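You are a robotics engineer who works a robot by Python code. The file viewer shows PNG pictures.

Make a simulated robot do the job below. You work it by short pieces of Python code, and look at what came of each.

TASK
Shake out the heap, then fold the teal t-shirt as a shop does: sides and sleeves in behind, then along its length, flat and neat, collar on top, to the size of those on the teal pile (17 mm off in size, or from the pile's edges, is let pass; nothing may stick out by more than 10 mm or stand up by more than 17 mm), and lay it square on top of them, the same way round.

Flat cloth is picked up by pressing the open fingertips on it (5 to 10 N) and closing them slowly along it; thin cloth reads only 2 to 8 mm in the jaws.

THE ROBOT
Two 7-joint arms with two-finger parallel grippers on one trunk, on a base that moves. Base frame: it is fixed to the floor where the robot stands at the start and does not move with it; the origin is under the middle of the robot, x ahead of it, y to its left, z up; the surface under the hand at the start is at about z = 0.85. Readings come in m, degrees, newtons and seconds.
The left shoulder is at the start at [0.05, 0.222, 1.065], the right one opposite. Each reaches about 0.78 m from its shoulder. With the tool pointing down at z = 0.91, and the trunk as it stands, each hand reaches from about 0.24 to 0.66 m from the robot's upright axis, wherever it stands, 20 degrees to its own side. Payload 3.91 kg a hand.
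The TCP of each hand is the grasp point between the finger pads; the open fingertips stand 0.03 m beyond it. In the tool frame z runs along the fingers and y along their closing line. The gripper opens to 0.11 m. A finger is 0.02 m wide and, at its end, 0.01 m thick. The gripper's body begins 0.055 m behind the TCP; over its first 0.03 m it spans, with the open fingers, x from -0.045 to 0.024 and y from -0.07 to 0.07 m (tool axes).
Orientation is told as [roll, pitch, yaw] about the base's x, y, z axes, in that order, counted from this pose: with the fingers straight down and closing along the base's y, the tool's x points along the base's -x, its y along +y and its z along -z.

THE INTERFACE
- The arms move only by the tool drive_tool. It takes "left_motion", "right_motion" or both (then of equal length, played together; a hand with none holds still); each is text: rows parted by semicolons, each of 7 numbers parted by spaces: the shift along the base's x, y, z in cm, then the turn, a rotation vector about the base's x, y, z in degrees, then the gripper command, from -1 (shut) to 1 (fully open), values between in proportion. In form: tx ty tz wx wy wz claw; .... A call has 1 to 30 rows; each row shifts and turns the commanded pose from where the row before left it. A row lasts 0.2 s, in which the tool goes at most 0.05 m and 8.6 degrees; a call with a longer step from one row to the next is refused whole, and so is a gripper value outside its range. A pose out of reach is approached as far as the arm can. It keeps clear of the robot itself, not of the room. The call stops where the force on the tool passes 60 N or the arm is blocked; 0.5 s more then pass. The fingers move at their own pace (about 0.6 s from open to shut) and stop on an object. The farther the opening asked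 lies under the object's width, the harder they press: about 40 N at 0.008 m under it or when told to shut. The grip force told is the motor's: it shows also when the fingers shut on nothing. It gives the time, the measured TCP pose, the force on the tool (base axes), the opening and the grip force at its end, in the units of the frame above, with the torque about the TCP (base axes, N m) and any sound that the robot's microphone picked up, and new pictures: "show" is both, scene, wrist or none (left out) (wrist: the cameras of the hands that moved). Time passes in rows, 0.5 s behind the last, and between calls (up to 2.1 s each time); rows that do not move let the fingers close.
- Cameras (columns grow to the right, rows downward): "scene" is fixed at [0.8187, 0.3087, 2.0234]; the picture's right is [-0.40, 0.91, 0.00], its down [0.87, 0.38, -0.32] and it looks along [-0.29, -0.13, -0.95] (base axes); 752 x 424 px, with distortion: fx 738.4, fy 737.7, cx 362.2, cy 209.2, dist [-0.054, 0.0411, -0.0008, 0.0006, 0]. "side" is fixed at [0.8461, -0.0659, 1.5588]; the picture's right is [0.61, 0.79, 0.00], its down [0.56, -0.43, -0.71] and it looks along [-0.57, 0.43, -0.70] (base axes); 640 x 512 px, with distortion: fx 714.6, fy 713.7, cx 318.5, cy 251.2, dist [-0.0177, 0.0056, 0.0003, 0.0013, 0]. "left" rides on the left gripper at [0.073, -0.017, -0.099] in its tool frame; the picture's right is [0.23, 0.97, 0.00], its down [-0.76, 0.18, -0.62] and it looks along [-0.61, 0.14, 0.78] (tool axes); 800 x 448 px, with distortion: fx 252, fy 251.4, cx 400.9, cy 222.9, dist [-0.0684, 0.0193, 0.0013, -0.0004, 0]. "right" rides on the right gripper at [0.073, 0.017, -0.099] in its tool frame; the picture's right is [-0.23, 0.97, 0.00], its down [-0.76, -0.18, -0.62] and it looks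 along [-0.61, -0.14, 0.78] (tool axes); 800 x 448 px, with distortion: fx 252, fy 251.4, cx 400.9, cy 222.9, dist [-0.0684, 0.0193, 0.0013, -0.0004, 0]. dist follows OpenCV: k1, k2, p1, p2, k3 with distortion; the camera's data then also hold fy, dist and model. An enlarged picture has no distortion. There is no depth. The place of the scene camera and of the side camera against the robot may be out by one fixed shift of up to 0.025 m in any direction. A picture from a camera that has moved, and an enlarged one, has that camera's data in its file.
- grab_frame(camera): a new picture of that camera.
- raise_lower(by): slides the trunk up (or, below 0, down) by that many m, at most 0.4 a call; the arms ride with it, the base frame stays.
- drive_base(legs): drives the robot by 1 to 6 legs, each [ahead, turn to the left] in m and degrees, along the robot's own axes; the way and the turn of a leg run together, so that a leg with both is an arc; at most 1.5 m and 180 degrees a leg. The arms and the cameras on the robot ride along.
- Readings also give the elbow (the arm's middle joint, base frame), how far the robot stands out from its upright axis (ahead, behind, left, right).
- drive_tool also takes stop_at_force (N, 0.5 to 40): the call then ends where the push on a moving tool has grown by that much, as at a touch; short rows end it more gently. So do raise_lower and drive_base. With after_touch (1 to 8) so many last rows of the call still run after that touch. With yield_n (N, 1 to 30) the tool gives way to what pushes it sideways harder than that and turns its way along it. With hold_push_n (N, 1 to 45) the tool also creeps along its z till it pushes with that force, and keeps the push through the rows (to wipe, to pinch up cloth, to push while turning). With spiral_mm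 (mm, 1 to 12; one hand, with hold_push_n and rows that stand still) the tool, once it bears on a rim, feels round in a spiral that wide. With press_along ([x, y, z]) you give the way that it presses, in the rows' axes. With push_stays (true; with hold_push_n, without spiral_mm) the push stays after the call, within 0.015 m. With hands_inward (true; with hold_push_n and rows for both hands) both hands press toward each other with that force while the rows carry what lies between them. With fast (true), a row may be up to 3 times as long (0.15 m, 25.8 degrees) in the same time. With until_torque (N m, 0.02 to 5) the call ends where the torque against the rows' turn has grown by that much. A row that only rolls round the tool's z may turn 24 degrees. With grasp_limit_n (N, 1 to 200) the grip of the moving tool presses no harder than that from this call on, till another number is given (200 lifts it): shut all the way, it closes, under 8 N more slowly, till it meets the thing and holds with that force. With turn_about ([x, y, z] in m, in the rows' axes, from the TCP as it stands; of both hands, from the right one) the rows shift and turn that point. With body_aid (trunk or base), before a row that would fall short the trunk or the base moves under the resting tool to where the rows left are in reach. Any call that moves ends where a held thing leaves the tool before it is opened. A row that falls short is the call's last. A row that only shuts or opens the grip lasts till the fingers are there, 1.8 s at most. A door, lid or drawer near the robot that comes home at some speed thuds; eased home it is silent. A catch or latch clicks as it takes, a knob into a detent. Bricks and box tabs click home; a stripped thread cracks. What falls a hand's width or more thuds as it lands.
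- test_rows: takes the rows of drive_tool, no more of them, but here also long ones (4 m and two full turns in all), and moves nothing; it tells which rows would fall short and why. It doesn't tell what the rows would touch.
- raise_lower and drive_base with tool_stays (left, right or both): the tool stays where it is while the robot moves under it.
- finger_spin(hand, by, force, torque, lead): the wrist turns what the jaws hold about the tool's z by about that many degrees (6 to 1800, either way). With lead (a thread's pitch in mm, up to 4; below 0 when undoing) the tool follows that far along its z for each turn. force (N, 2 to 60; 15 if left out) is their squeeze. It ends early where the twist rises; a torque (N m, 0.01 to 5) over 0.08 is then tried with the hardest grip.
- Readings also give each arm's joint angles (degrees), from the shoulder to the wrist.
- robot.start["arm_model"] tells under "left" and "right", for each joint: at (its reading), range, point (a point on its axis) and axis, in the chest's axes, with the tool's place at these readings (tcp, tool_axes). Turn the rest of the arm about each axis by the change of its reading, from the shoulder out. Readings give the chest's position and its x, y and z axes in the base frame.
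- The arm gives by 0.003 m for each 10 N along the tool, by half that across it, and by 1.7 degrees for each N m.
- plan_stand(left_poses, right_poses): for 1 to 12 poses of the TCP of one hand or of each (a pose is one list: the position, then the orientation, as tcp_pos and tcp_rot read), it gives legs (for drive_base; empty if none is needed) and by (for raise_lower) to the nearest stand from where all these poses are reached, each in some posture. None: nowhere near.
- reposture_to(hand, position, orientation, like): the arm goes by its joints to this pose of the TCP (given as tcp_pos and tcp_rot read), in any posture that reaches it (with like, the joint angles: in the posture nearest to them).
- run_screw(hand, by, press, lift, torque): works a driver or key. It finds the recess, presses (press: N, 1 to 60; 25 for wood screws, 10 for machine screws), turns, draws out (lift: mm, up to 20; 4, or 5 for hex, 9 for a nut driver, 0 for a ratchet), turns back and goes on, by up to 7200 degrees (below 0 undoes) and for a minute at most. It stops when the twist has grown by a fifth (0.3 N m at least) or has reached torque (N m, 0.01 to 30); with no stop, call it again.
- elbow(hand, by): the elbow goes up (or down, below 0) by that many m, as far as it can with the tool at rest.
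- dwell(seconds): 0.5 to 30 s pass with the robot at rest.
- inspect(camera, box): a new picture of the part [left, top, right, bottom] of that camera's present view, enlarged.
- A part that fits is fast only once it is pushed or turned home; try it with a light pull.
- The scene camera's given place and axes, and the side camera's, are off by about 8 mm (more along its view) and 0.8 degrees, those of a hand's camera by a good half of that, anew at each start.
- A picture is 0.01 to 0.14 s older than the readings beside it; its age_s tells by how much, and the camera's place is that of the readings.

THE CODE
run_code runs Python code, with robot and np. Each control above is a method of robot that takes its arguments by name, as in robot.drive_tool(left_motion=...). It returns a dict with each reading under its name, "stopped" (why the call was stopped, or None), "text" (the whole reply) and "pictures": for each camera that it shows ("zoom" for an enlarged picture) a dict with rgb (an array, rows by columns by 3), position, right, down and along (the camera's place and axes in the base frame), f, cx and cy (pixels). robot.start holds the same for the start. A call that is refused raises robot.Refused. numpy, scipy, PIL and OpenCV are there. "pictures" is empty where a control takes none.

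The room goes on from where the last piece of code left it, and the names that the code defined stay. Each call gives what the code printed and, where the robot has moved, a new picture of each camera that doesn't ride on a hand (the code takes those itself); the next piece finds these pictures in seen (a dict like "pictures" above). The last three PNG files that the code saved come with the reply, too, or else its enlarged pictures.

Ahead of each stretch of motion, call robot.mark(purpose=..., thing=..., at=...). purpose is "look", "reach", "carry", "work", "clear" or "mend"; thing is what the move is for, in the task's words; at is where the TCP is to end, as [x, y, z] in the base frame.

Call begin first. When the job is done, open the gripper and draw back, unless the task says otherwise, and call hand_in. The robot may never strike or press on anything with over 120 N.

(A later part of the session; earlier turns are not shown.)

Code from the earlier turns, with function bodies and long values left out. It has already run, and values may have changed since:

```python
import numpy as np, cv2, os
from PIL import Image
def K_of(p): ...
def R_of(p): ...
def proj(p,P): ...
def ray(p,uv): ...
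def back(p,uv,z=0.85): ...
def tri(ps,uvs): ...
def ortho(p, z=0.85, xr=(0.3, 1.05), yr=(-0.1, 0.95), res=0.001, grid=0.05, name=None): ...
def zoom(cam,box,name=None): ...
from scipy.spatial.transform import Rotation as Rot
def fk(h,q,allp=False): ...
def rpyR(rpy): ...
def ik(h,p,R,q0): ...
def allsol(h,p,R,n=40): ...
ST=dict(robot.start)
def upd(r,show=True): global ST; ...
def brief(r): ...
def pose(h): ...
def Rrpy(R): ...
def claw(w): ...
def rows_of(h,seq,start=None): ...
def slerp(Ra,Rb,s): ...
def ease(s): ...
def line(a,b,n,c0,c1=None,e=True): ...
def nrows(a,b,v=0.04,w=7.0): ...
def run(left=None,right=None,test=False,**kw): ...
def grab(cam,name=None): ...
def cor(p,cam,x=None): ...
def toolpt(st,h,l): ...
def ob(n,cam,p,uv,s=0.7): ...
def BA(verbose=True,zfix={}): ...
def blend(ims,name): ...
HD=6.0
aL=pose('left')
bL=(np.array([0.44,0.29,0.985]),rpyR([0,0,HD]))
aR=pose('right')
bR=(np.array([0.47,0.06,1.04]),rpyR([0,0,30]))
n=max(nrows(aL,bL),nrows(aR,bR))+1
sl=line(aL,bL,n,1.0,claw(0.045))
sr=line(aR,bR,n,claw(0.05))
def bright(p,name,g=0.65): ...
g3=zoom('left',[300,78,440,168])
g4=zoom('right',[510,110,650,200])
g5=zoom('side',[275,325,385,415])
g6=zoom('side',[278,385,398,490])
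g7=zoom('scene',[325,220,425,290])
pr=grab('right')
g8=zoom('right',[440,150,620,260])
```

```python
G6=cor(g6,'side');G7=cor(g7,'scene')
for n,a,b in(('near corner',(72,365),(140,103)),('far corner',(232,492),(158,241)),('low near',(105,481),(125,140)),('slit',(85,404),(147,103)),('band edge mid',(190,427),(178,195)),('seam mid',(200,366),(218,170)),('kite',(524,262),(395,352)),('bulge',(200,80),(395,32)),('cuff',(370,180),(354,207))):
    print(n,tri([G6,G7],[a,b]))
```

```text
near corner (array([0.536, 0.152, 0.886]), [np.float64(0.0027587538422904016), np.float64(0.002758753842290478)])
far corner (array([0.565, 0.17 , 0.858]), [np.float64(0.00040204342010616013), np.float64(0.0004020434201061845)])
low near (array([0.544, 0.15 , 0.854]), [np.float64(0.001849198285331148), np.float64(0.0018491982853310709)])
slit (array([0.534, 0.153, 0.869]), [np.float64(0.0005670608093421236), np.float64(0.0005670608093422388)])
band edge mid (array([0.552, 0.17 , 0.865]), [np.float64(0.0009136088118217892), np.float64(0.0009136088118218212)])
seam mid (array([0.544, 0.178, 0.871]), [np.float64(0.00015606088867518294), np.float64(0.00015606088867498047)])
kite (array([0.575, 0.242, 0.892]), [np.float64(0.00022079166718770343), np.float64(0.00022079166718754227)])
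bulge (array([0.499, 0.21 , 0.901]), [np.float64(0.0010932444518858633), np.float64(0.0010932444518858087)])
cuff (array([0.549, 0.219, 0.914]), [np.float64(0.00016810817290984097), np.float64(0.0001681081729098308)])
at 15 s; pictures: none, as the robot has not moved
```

```python
def pad(seq,n): return seq+[seq[-1]]*(n-len(seq))
robot.mark(purpose='reach',thing='collar of the teal t-shirt',at=[0.541,0.174,0.88])
aL=pose('left'); bL=(np.array([0.45,0.47,1.00]),rpyR([0,0,-35]))
aR=pose('right'); bR=(np.array([0.541,0.174,0.955]),rpyR([0,0,-60]))
n=14
sl=pad(line(aL,bL,9,claw(0.045),claw(0.05)),n); sr=line(aR,bR,n,claw(0.05),claw(0.075),e=False)
run(sl,sr,test=True)
r=run(sl,sr)
pr=grab('right'); 
def mark_pts(p,cam,P,name,g=1.0):
    im=p['rgb'].copy()
    if g!=1.0: im=(((im/255.)/np.percentile(im/255.,99.5)).clip(0,1)**g*255).astype(np.uint8)
    for u,v in proj(cor(p,cam),P): cv2.circle(im,(int(round(u)),int(round(v))),3,(255,0,0),-1)
    Image.fromarray(im).save(name)
p,R=pose('right')
tips=[np.r_[(p+R@np.array([sx*0.01,sy*0.0375,0.03]))[:2],0.85] for sx in(-1,1) for sy in(-1,1)]
z=zoom('right',[250,40,570,220]); mark_pts(z,'right',tips,'m.png',0.8)
```

```text
every row is in reach
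t 18.6 stopped: None
  left [0.4501, 0.4702, 1.0004] [-0.4, 0.1, -35.1] F [-1.4, 2.2, -0.6] w 0.051 g 0.1 q [111, 54, -86, 126, 113, -99, 33]
  right [0.5416, 0.1754, 0.9561] [-0.1, -0.1, -60.3] F [-2.2, 0.9, 1.0] w 0.0749 g 0.0 q [127, 35, -117, 114, -64, 75, -45]
  base [0.1559, 0.254, 6.3] chest [0.1528, 0.2546, 1.0651] ["left joints allow a turn about the tool's z of: [210.0, -140.0]", "right joints allow a turn about the tool's z of: [230.0, -130.0]"]
at 19 s; pictures: scene, side, m.png
```

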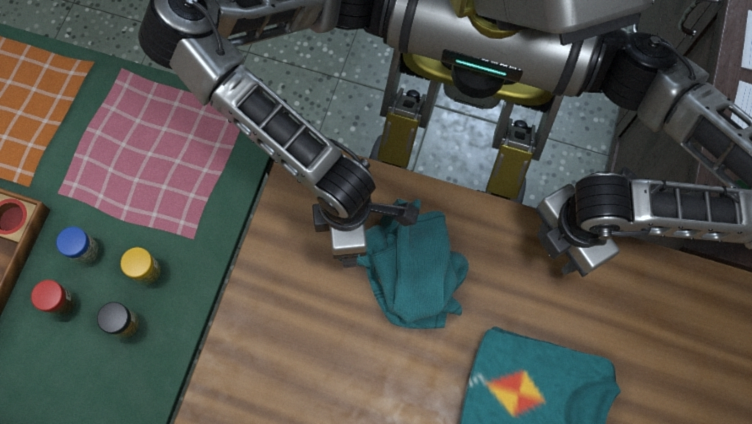

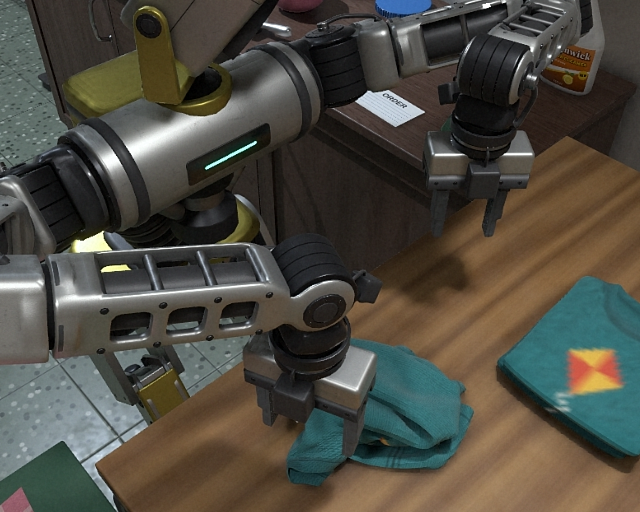

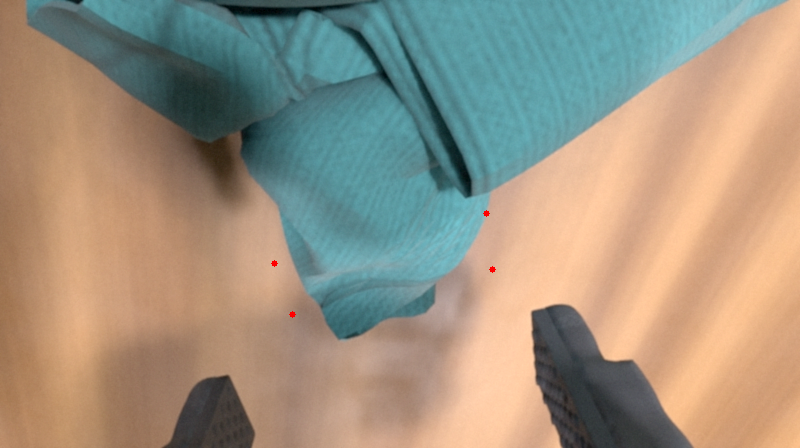

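```python
aR=pose('right'); Rg=rpyR([0,0,-60])
b1=(np.array([0.540,0.178,0.889]),Rg)
r=run(right=line(aR,b1,3,claw(0.075)))
aR=pose('right')
r=run(right=line(aR,(np.array([0.540,0.178,0.869]),Rg),8,claw(0.075),e=False),stop_at_force=5)
print(r['text'])
```

```text
t 19.7 stopped: None
  left [0.4501, 0.4705, 1.0005] [-0.4, 0.1, -35.1] F [-2.0, 2.3, 0.8] w 0.051 g 0.1 q [111, 54, -86, 126, 113, -99, 33]
  right [0.5399, 0.1772, 0.8889] [-0.1, 0.3, -60.0] F [-0.7, 1.3, 2.7] w 0.0749 g 0.0 q [121, 33, -122, 116, -72, 67, -41]
  base [0.1559, 0.254, 6.3] chest [0.1527, 0.2546, 1.0644] ["right joints allow a turn about the tool's z of: [220.0, -130.0]"]
t 21.4 stopped: stopped in row 6 (right hand): the force on the tool changed by as much as was asked; the commanded pose now lies on the row's line, as far along as the tool got
  left [0.4501, 0.4704, 1.0004] [-0.4, 0.1, -35.1] F [-0.8, 2.3, 0.8] w 0.051 g 0.0 q [111, 54, -86, 126, 113, -99, 33]
  right [0.5401, 0.1774, 0.8799] [0.0, 0.1, -60.0] F [-1.6, 0.5, 3.2] w 0.0749 g 0.1 q [120, 32, -123, 116, -73, 66, -40]
  base [0.1559, 0.254, 6.3] chest [0.1528, 0.2547, 1.0644] ["right joints allow a turn about the tool's z of: [220.0, -130.0]", "stopped in row 6 (right hand): the force on the tool changed by as much as was asked; the commanded pose now lies on the row's line, as far along as the tool got"]
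clock: 21.4
left_tcp_pos: [0.4501, 0.4704, 1.0004]
left_tcp_rot: [-0.4, 0.1, -35.1]
left_contact_force: [-0.8, 2.3, 0.8]
left_torque: [-0.41, 0.01, -0.02]
left_gripper_width: 0.051
left_grasp_force: 0.0
left_joint angles: [111.3, 53.7, -85.9, 126.1, 113.4, -99.3, 33.3]
left_elbow: [0.33, 0.728, 1.136]
right_tcp_pos: [0.5401, 0.1774, 0.8799]
right_tcp_rot: [0.0, 0.1, -60.0]
right_contact_force: [-1.6, 0.5, 3.2]
right_torque: [-0.02, -0.45, -0.01]
right_gripper_width: 0.0749
right_grasp_force: 0.1
right_joint angles: [119.5, 32.5, -123.0, 116.5, -73.4, 65.7, -40.4]
right_elbow: [0.474, -0.08, 1.183]
right joints allow a turn about the tool's z of: [220.0, -130.0]
trunk travel left (down, up): [-0.307, 0.176]
robot x, y, heading: [0.1559, 0.254, 6.3]
stands out: [0.44, 0.29, 0.51, 0.44]
chest position: [0.1528, 0.2547, 1.0644]
chest axes: [[0.9938, 0.111, 0.0], [-0.111, 0.9938, 0.0], [0.0, 0.0, 1.0]]
stopped in row 6 (right hand): the force on the tool changed by as much as was asked; the commanded pose now lies on the row's line, as far along as the tool got
at 21 s; pictures: scene, side
```

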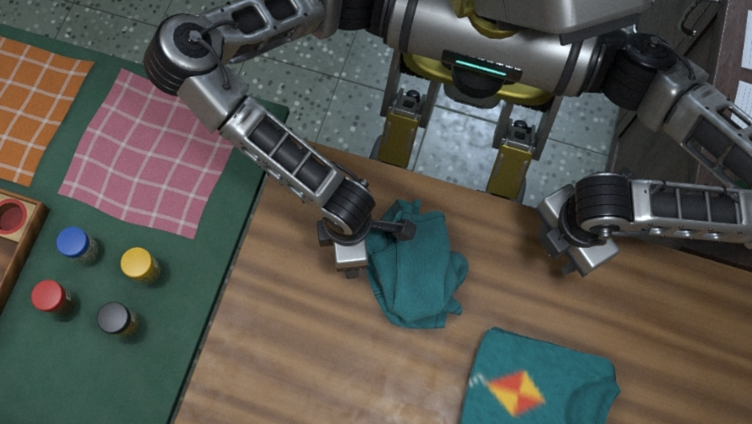

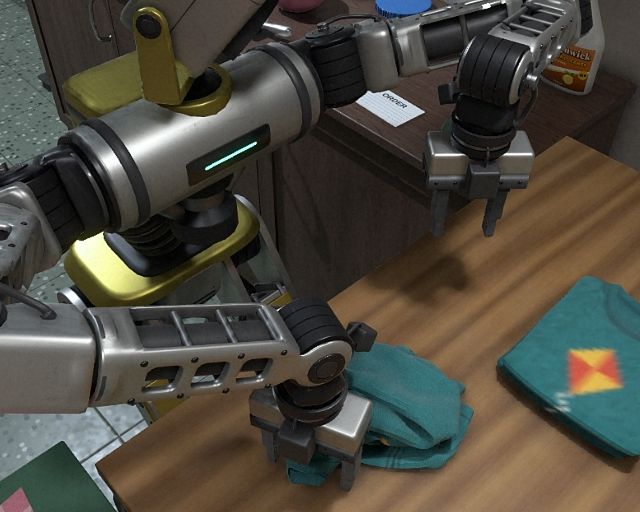

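```python
c1=zoom('side',[240,400,380,512]); 
aR=pose('right')
r=run(right=line(aR,aR,5,claw(0.075),-1)+[(aR[0],aR[1],-1)]*2)
z=zoom('right',[250,60,570,240]); bright(z,'m.png',0.8)
bright(c1,'c1.png',0.8); stc1=dict(ST)
z=zoom('side',[240,400,380,512]); bright(z,'m2.png',0.8)
```

```text
t 28.9 stopped: None
  left [0.4502, 0.4704, 1.0005] [-0.4, 0.1, -35.1] F [-0.8, 2.2, 0.7] w 0.051 g 0.1 q [111, 54, -86, 126, 113, -99, 33]
  right [0.5398, 0.1779, 0.8801] [0.0, 0.1, -60.0] F [-0.3, 0.2, 0.9] w 0.0061 g 6.3 q [120, 32, -123, 116, -73, 66, -40]
  base [0.1559, 0.254, 6.3] chest [0.1528, 0.2547, 1.0644] ["right joints allow a turn about the tool's z of: [220.0, -130.0]"]
at 29 s; pictures: scene, side, m.png, c1.png, m2.png
```

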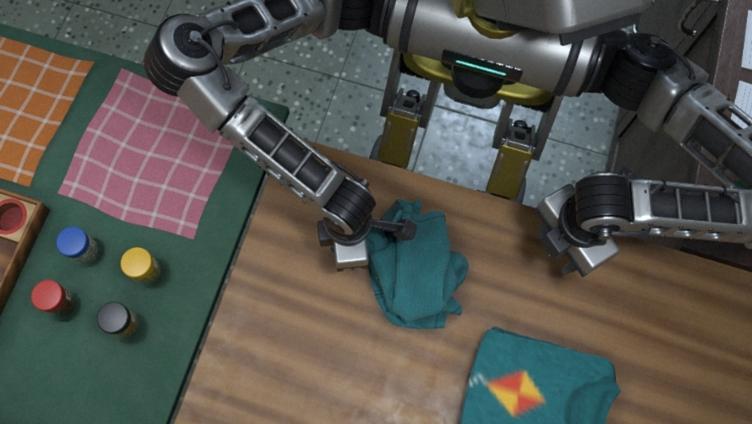

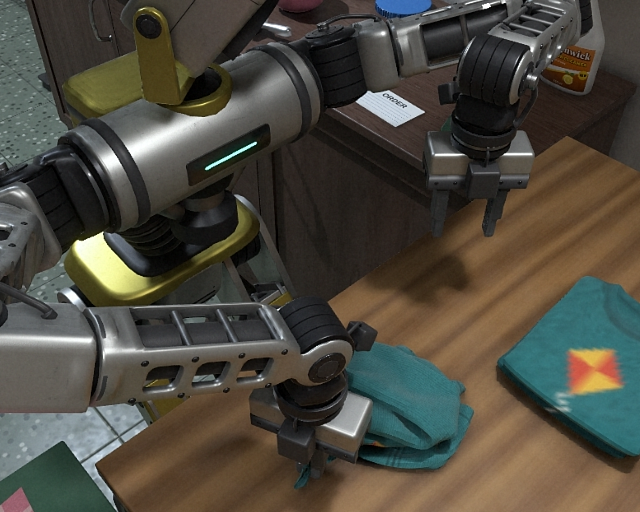

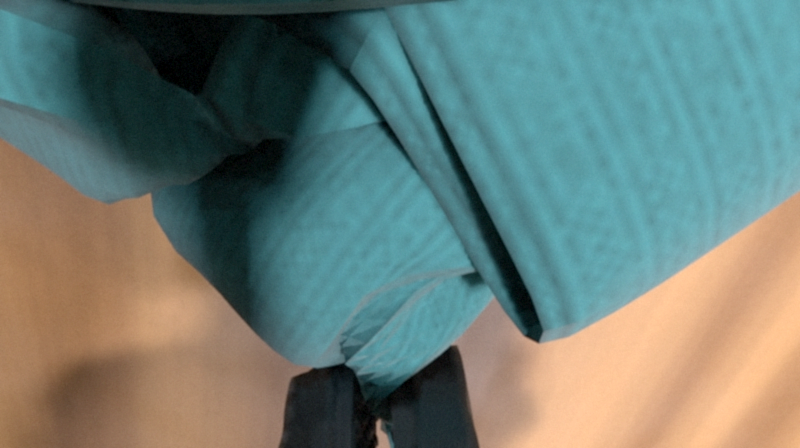

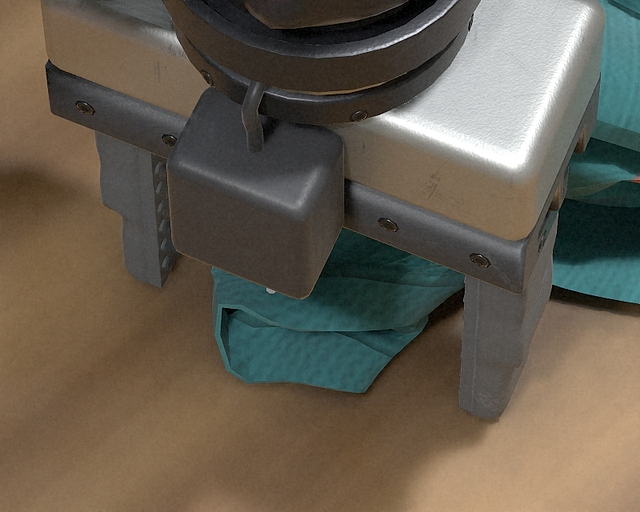

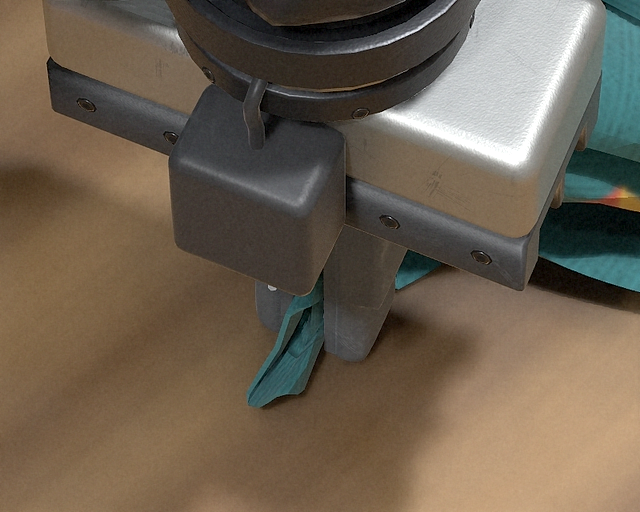

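```python
robot.mark(purpose='work',thing='teal t-shirt (shake out the heap)',at=[0.58,0.22,1.34])
r=upd(robot.raise_lower(by=0.16))
aR=pose('right'); bR=(np.array([0.58,0.22,1.34]),rpyR([0,-15,6]))
sr=line(aR,bR,12,-1)
run(right=sr,test=True)
pl=grab('left','l.png'); pr=grab('right','r.png')
```

```text
t 31.5 stopped: None
  left [0.4502, 0.4702, 1.1597] [-0.4, 0.1, -35.1] F [-1.2, 2.4, -1.1] w 0.051 g 0.0 q [112, 54, -86, 126, 114, -99, 33]
  right [0.5397, 0.178, 1.0393] [-0.1, 0.1, -60.0] F [0.4, -0.2, -0.9] w 0.0061 g 6.6 q [120, 32, -123, 116, -73, 66, -40]
  base [0.1559, 0.254, 6.3] chest [0.1529, 0.2547, 1.2232] []
every row is in reach
at 32 s; pictures: scene, side, l.png, r.png
```

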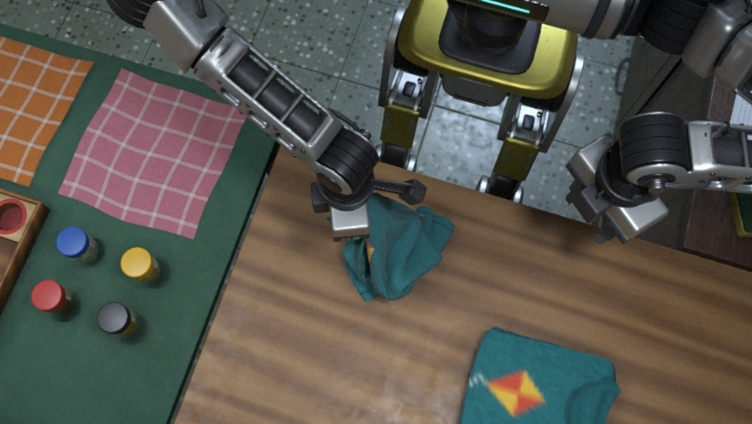

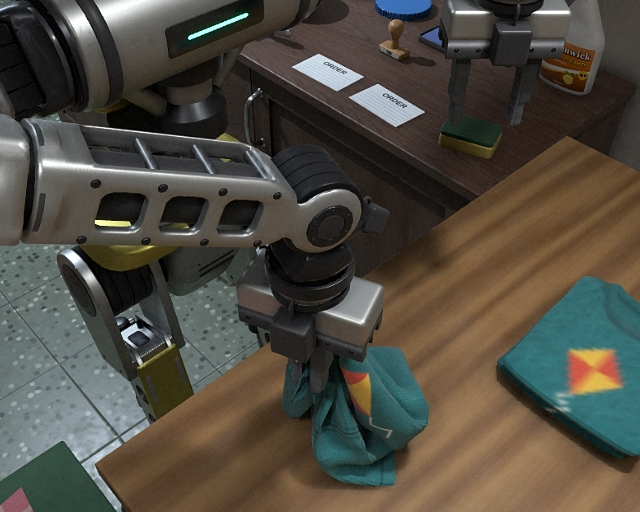

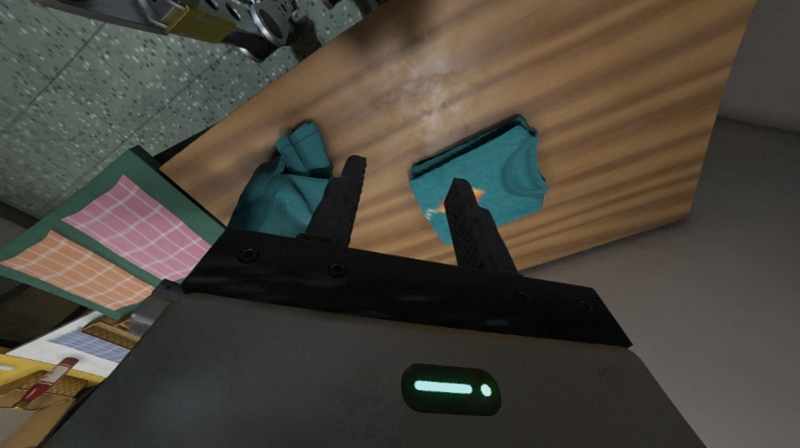

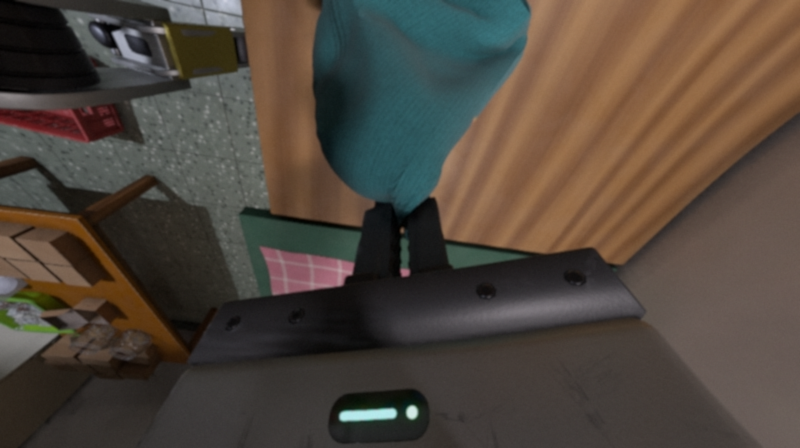

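```python
plP=pl
aL=pose('left'); bL=(np.array([0.52,0.47,1.13]),rpyR([0,-45,-70]))
n=13
sr=line(aR,bR,n,-1); sl=line(aL,bL,n,claw(0.05))
run(sl,sr,test=True)
r=run(sl,sr)
pl=grab('left'); pr=grab('right'); bright(pl,'l.png',0.8); bright(pr,'r.png',0.8)
```

```text
every row is in reach
t 35.3 stopped: None
  left [0.5204, 0.4708, 1.1311] [0.3, -45.0, -70.0] F [-2.2, -0.3, 1.1] w 0.051 g 0.1 q [88, 74, -79, 122, 117, -59, -33]
  right [0.5804, 0.2198, 1.3407] [0.2, -14.9, 6.1] F [-2.0, -1.6, -2.2] w 0.006 g 6.6 q [137, 24, -96, 84, -61, 100, -118]
  base [0.1559, 0.254, 6.3] chest [0.153, 0.2546, 1.2248] ["left joints allow a turn about the tool's z of: [140.0, -210.0]", "right joints allow a turn about the tool's z of: [310.0, -60.0]"]
at 37 s; pictures: scene, side, l.png, r.png
```

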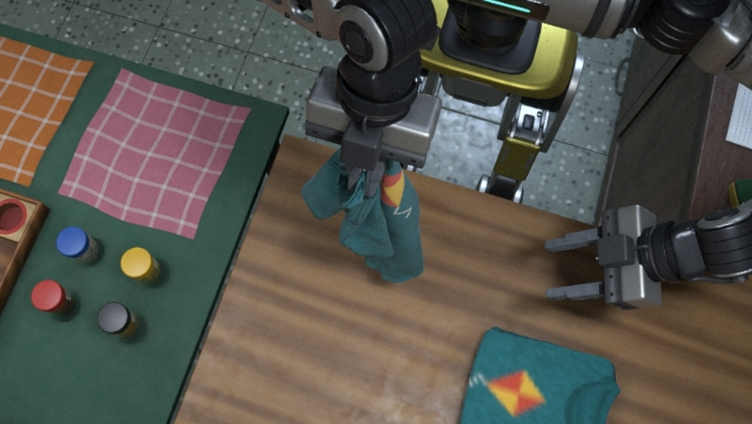

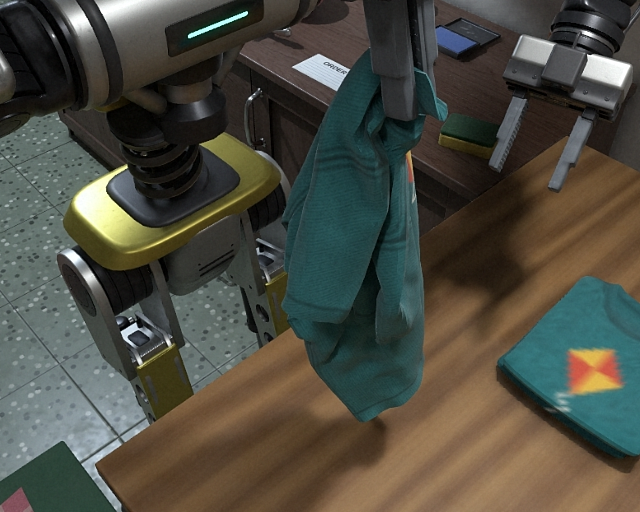

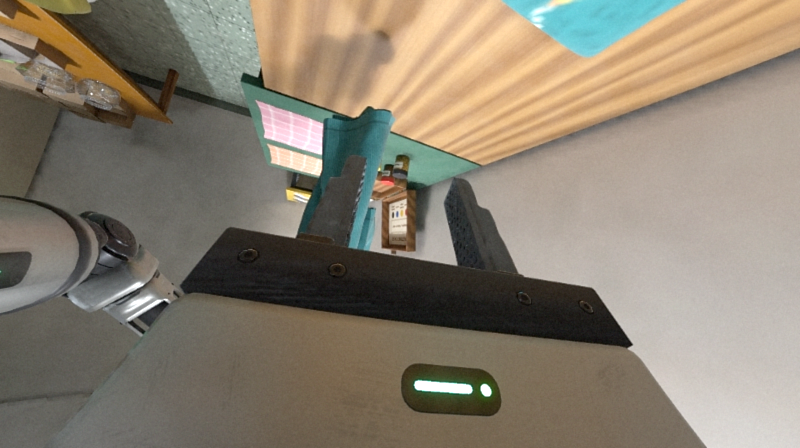

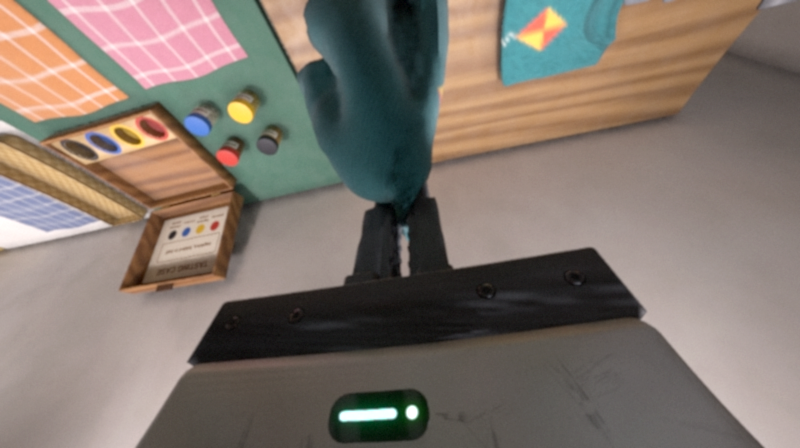

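```python
s1=zoom('side',[230,30,500,250]); bright(s1,'s1.png',0.85)
s2=zoom('side',[230,210,500,430]); bright(s2,'s2.png',0.85)
s3=zoom('scene',[280,140,450,290]); bright(s3,'s3.png',0.85)
s4=zoom('left',[280,95,420,255])
print(tri([cor(s2,'side'),cor(s3,'scene')],[(312,492),(390,390)]))
```

```text
(array([0.576, 0.228, 0.928]), [np.float64(0.013261897701808887), np.float64(0.01326189770180888)])
at 38 s; pictures: s1.png, s2.png, s3.png
```

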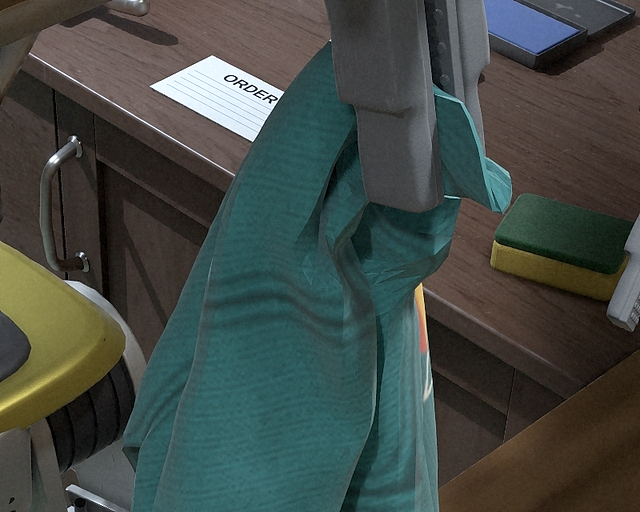

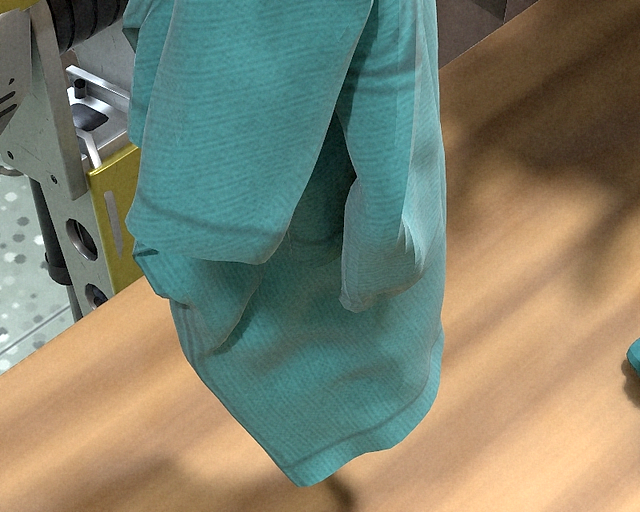

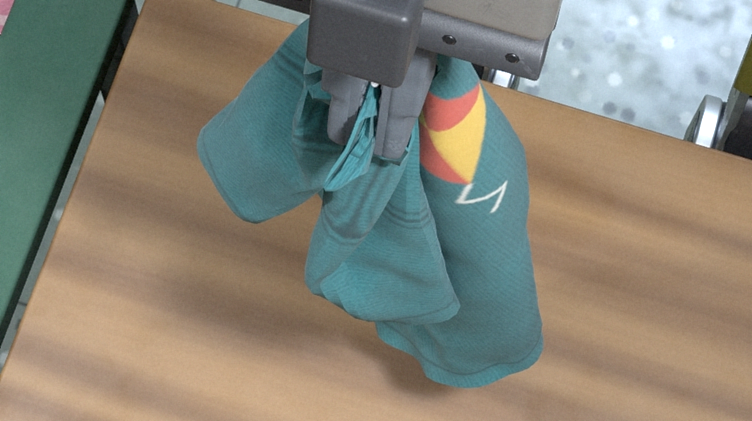

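```python
T1=np.array([0.396,-0.008]); TH=np.radians(6.0); EU=np.array([np.cos(TH),np.sin(TH)]); EV=np.array([-np.sin(TH),np.cos(TH)])
def uv(u,v,z): return np.r_[T1+u*EU+v*EV,z]
def touv(P):
    P=np.asarray(P); d=P[...,:2]-T1
    return np.stack([d@EU,d@EV,P[...,2]],-1)
from scipy.interpolate import PchipInterpolator, CubicSpline
from scipy.spatial.transform import RotationSpline, Slerp
def spline(keys,cl,start):
    # keys: list of (row number, pos, R); start: (pos,R)
    t=[0]+[k[0] for k in keys]; P=np.array([start[0]]+[k[1] for k in keys]); Rs=Rot.from_matrix([start[1]]+[k[2] for k in keys])
    f=PchipInterpolator(t,P); g=Slerp(t,Rs); n=t[-1]
    cf=(lambda i:cl) if np.isscalar(cl) else (lambda i:float(np.interp(i,cl[0],cl[1])))
    return [(f(i),g(i).as_matrix(),cf(i)) for i in range(1,n+1)]
def tilt(yaw,ang,dirn):
    # tool yawed, then its fingers tipped by ang toward heading dirn
    ax=np.array([np.sin(np.radians(dirn)),-np.cos(np.radians(dirn)),0])
    return Rot.from_rotvec(ax*np.radians(ang)).as_matrix()@rpyR([0,0,yaw])
def chk(seq,start):
    p,R=start; m=0;w=0
    for p2,R2,c in seq:
        m=max(m,np.linalg.norm(p2-p)); w=max(w,np.degrees(Rot.from_matrix(R2@R.T).magnitude())); p,R=p2,R2
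    return len(seq),round(m,4),round(w,2)
aR=pose('right'); aL=pose('left')
keys=[(8,uv(0.41,0.10,1.31),tilt(24,20,10)),(10,uv(0.39,0.12,1.265),tilt(26,18,10)),(16,uv(0.27,0.21,1.11),tilt(45,8,10)),(22,uv(0.13,0.275,0.96),tilt(66,0,10)),(25,uv(0.085,0.285,0.90),tilt(70,0,10))]
sr=spline(keys,-1,aR)
bL=(uv(0.14,0.51,1.07),rpyR([0,0,-30]))
sl=pad(line(aL,bL,12,claw(0.05)),len(sr))
print(chk(sr,aR),chk(sl,aL))
run(sl,sr,test=True);
```

```text
(25, np.float64(0.0577), np.float64(3.74)) (25, np.float64(0.0087), np.float64(6.16))
right hand would fall short: row 7, 8, 9 (row 7: joint 7 at its end (1 is at the shoulder); short by 0.01 m and 2.0 degrees; another posture of the arm reaches the last pose; with body_aid the robot looks for a place from which the rows are in reach)
at 38 s; pictures: scene, side
```

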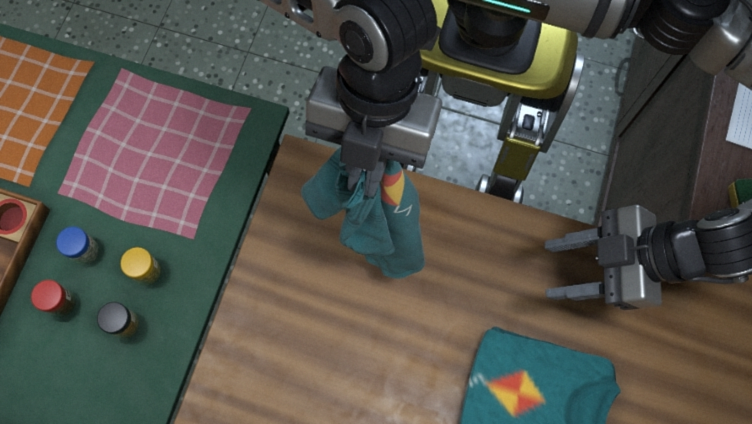

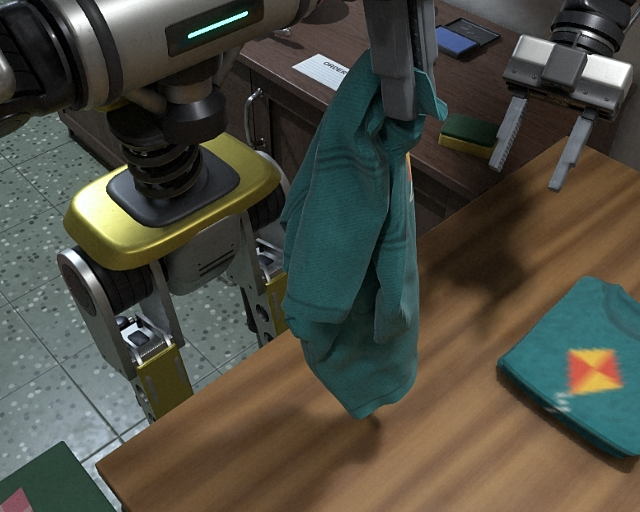

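```python
keys=[(8,uv(0.40,0.11,1.31),tilt(15,24,10)),(10,uv(0.38,0.13,1.265),tilt(20,21,10)),(17,uv(0.26,0.215,1.11),tilt(45,8,10)),(24,uv(0.13,0.275,0.96),tilt(66,0,10)),(27,uv(0.09,0.285,0.90),tilt(70,0,10))]
sr=spline(keys,-1,aR)
sl=pad(line(aL,bL,12,claw(0.05)),len(sr))
print(chk(sr,aR),chk(sl,aL))
t=run(sl,sr,test=True)
if 'every row' in t['text'] and chk(sr,aR)[1]<0.05:
    robot.mark(purpose='work',thing='teal t-shirt (trail it out on the table)',at=list(uv(0.09,0.285,0.90)))
    r=run(sl,sr)
    pl=grab('left'); pr=grab('right'); bright(pl,'l.png',0.8); bright(pr,'r.png',0.8)
```

```text
(27, np.float64(0.0548), np.float64(4.02)) (27, np.float64(0.0087), np.float64(6.16))
every row is in reach
at 38 s; pictures: scene, side
```

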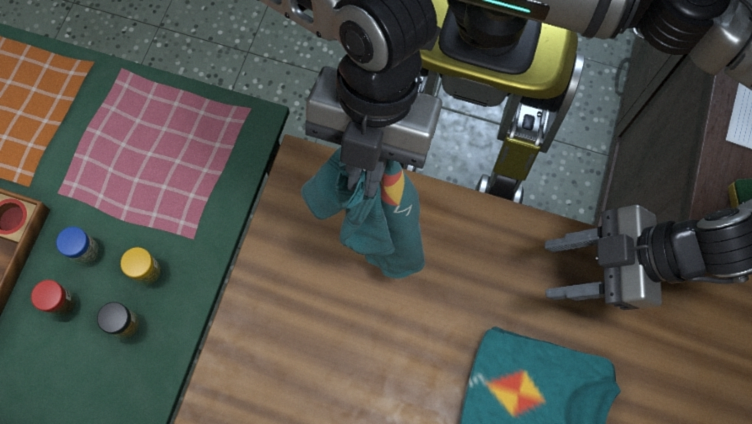

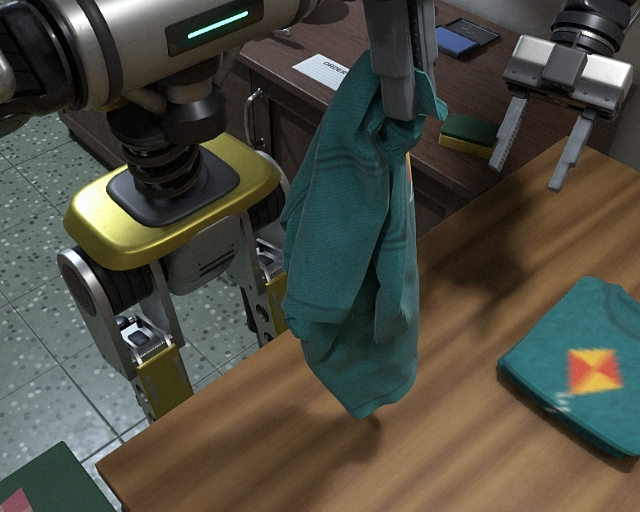

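```python
from scipy.interpolate import CubicHermiteSpline
def spline(keys,cl,start,s0=0.3,s1=0.2):
    t=np.array([0]+[k[0] for k in keys],float); P=np.array([start[0]]+[k[1] for k in keys]); Rs=Rot.from_matrix([start[1]]+[k[2] for k in keys])
    d=PchipInterpolator(t,P).derivative()(t); d[0]=s0*(P[1]-P[0])/(t[1]-t[0]); d[-1]=s1*(P[-1]-P[-2])/(t[-1]-t[-2])
    f=CubicHermiteSpline(t,P,d); g=Slerp(t,Rs); n=int(t[-1])
    cf=(lambda i:cl) if np.isscalar(cl) else (lambda i:float(np.interp(i,cl[0],cl[1])))
    return [(f(i),g(i).as_matrix(),cf(i)) for i in range(1,n+1)]
sr=spline(keys,-1,aR)
print(chk(sr,aR),chk(sl,aL))
t=run(sl,sr,test=True)
if 'every row' in t['text'] and chk(sr,aR)[1]<0.05:
    robot.mark(purpose='work',thing='teal t-shirt (trail it out on the table)',at=[float(v) for v in uv(0.09,0.285,0.90)])
    r=run(sl,sr)
    pl=grab('left'); pr=grab('right'); bright(pl,'l.png',0.8); bright(pr,'r.png',0.8)
```

```text
(27, np.float64(0.0384), np.float64(4.02)) (27, np.float64(0.0087), np.float64(6.16))
every row is in reach
t 43.7 stopped: None
  left [0.4809, 0.514, 1.0702] [-0.4, 0.0, -30.3] F [-0.2, 2.9, 0.0] w 0.051 g 0.1 q [98, 61, -91, 125, 97, -92, 27]
  right [0.4556, 0.2852, 0.8998] [-0.3, -0.1, 70.0] F [-0.3, 0.5, 2.8] w 0.0059 g 6.5 q [92, 10, -119, 112, -100, 63, -139]
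  base [0.1559, 0.254, 6.3] chest [0.1528, 0.2546, 1.2243] ["left joints allow a turn about the tool's z of: [200.0, -140.0]", "right joints allow a turn about the tool's z of: [340.0, -30.0]"]
at 45 s; pictures: scene, side, l.png, r.png
```

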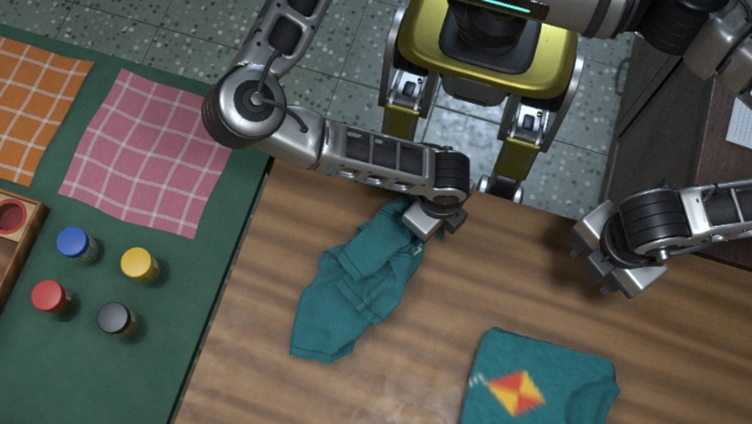

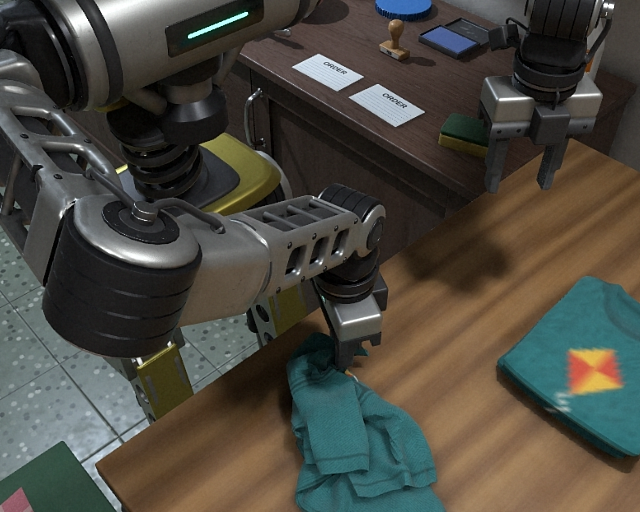

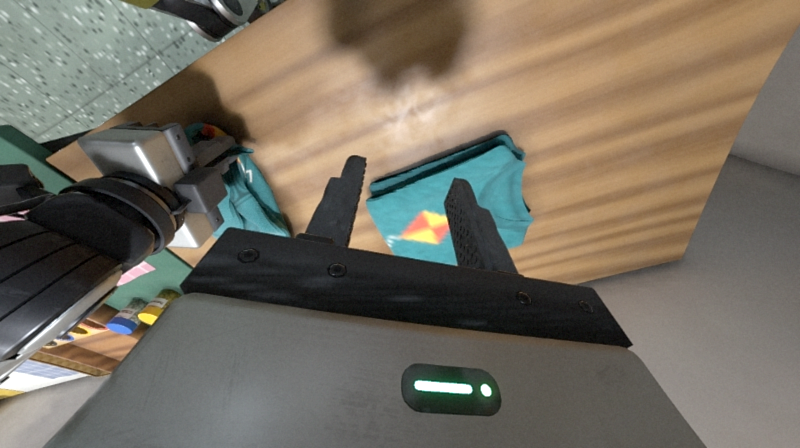

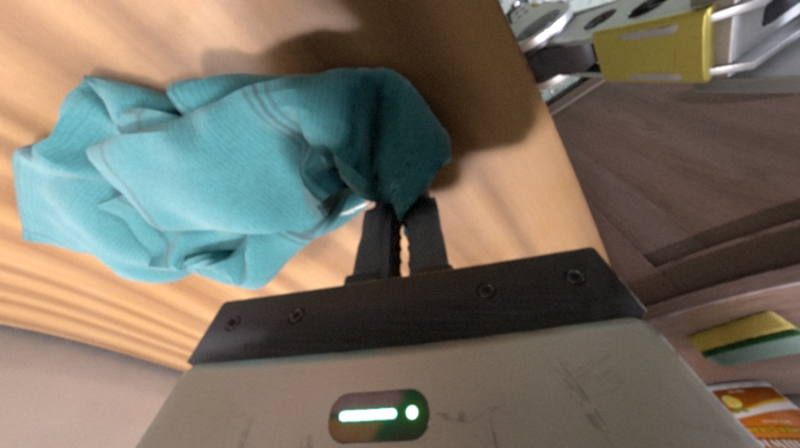

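```python
s1=zoom('side',[260,320,470,512]); bright(s1,'s1.png',0.85)
s3=zoom('scene',[280,190,470,370]); bright(s3,'s3.png',0.85)
s4=zoom('right',[60,50,480,300]); bright(s4,'s4.png',0.9)
```

```text
at 49 s; pictures: s1.png, s3.png, s4.png
```

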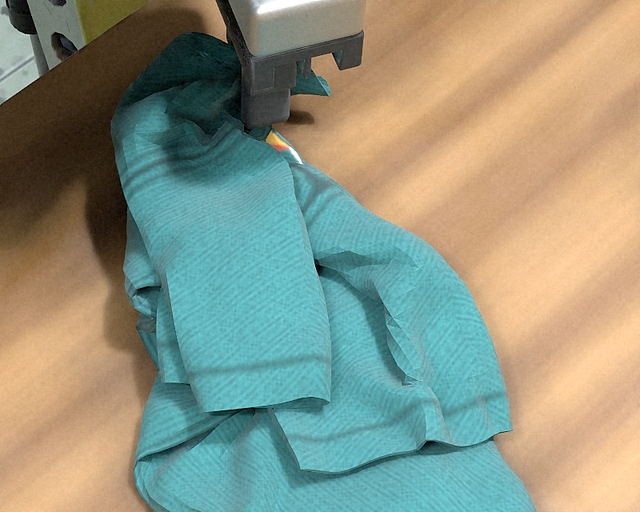

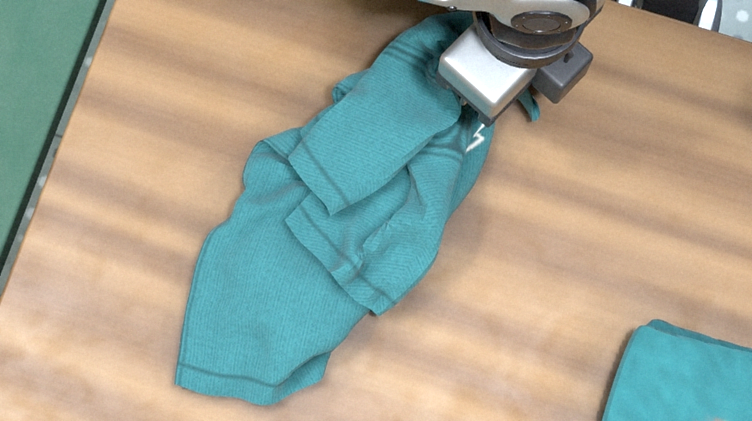

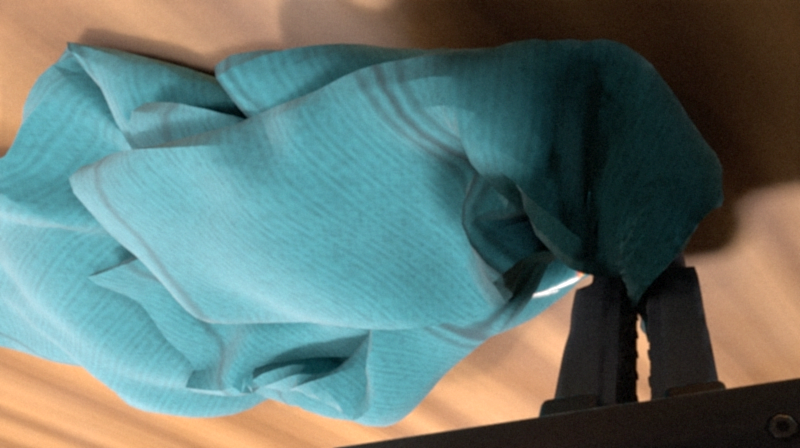

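```python
aR=pose('right')
robot.mark(purpose='clear',thing='collar of the teal t-shirt',at=[0.46,0.23,0.99])
keys=[(2,aR[0]+[0,0,0.001],aR[1]),(5,aR[0]+[0,-0.005,0.06],rpyR([0,0,60])),(12,np.array([0.465,0.21,1.0]),rpyR([0,0,10]))]
sr=spline(keys,([0,1,12],[-1,claw(0.035),claw(0.04)]),aR)
sr[0]=(aR[0],aR[1],claw(0.035))
print(chk(sr,aR))
r=run(right=sr)
s1=zoom('side',[260,320,470,512]); bright(s1,'s1.png',0.85)
s3=zoom('scene',[320,180,470,330]); bright(s3,'s3.png',0.85)
s4=zoom('right',[300,30,620,230]); bright(s4,'s4.png',0.8)
```

```text
(12, np.float64(0.0261), np.float64(7.14))
t 52.6 stopped: None
  left [0.4809, 0.514, 1.0702] [-0.4, 0.0, -30.2] F [-1.0, 0.9, -1.1] w 0.051 g 0.0 q [98, 61, -91, 125, 97, -92, 27]
  right [0.4647, 0.2092, 1.0001] [0.4, -0.2, 9.8] F [0.3, 3.1, 1.8] w 0.041 g 0.2 q [105, 30, -112, 128, -89, 70, -88]
  base [0.1559, 0.254, 6.3] chest [0.1528, 0.2545, 1.2243] ["right joints allow a turn about the tool's z of: [260.0, -80.0]"]
at 53 s; pictures: scene, side, s1.png, s3.png, s4.png
```

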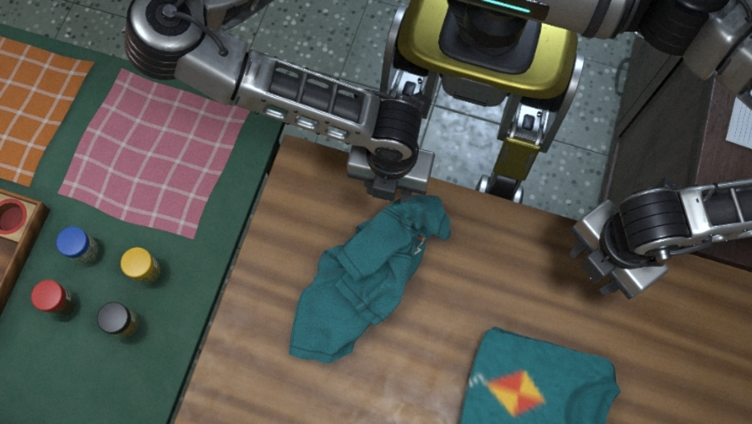

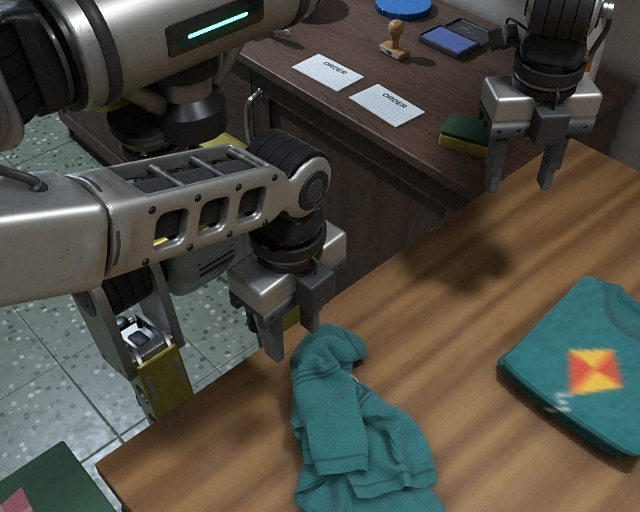

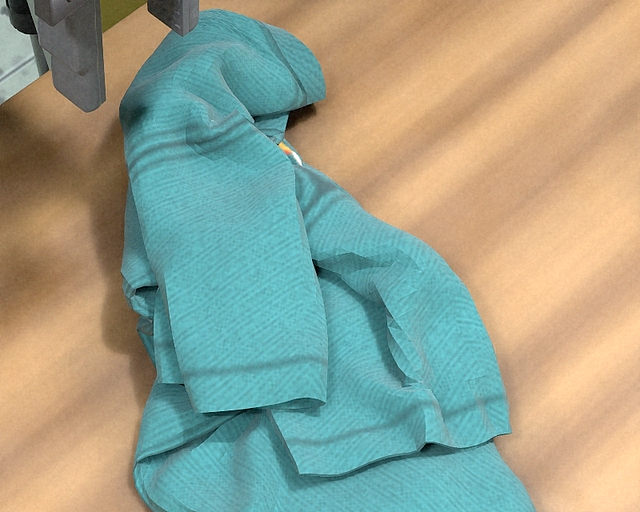

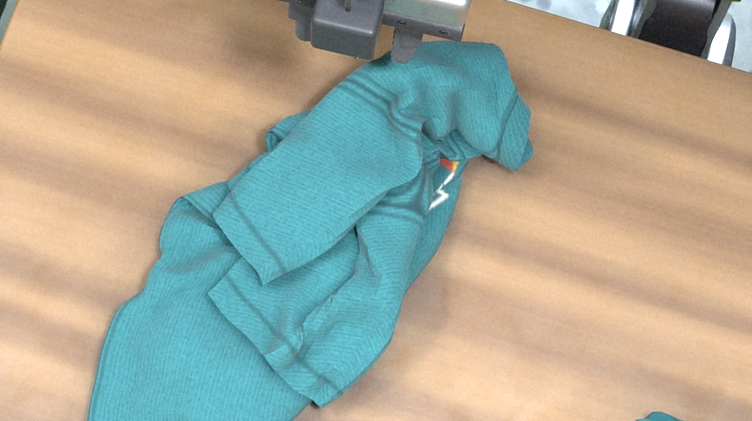

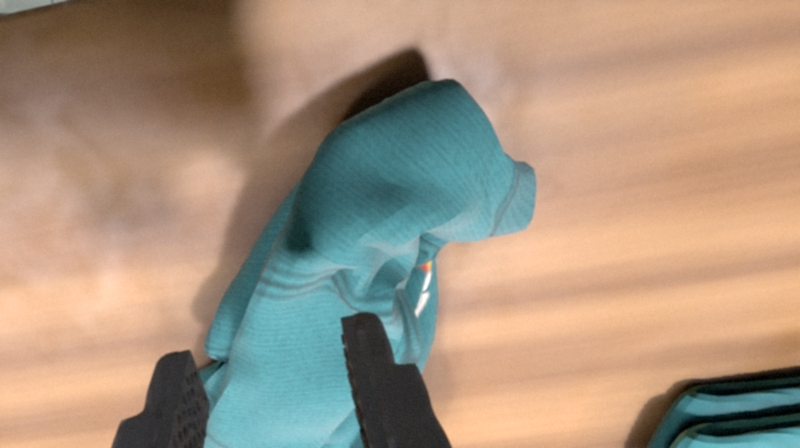

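```python
robot.mark(purpose='reach',thing='shoulder of the teal t-shirt',at=[0.535,0.365,0.97])
aL=pose('left'); bL=(np.array([0.545,0.365,0.965]),rpyR([0,0,-65]))
sl=line(aL,bL,7,claw(0.05),claw(0.06))
run(sl,test=True)
r=run(left=sl)
pl=grab('left'); bright(pl,'l.png',0.8)
print(proj(cor(pl,'left'),[[0.5,0.26,0.88],[0.55,0.26,0.87]]))
s5=zoom('left',[280,110,520,250]); bright(s5,'s5.png',0.8)
s6=zoom('side',[300,340,400,430]); bright(s6,'s6.png',0.8)
```

```text
every row is in reach
t 54.6 stopped: None
  left [0.5451, 0.3648, 0.9646] [0.0, 0.0, -64.7] F [-1.4, 2.6, 0.4] w 0.0601 g 0.0 q [86, 27, -98, 104, 84, -81, 7]
  right [0.4646, 0.2096, 1.0001] [0.4, -0.2, 10.1] F [-1.3, 2.0, 1.5] w 0.041 g 0.1 q [105, 30, -112, 128, -88, 70, -88]
  base [0.1559, 0.254, 6.3] chest [0.1527, 0.2547, 1.2223] ["left joints allow a turn about the tool's z of: [180.0, -170.0]"]
[[294.069 205.447]
 [343.2   225.135]]
at 55 s; pictures: scene, side, l.png, s5.png, s6.png
```

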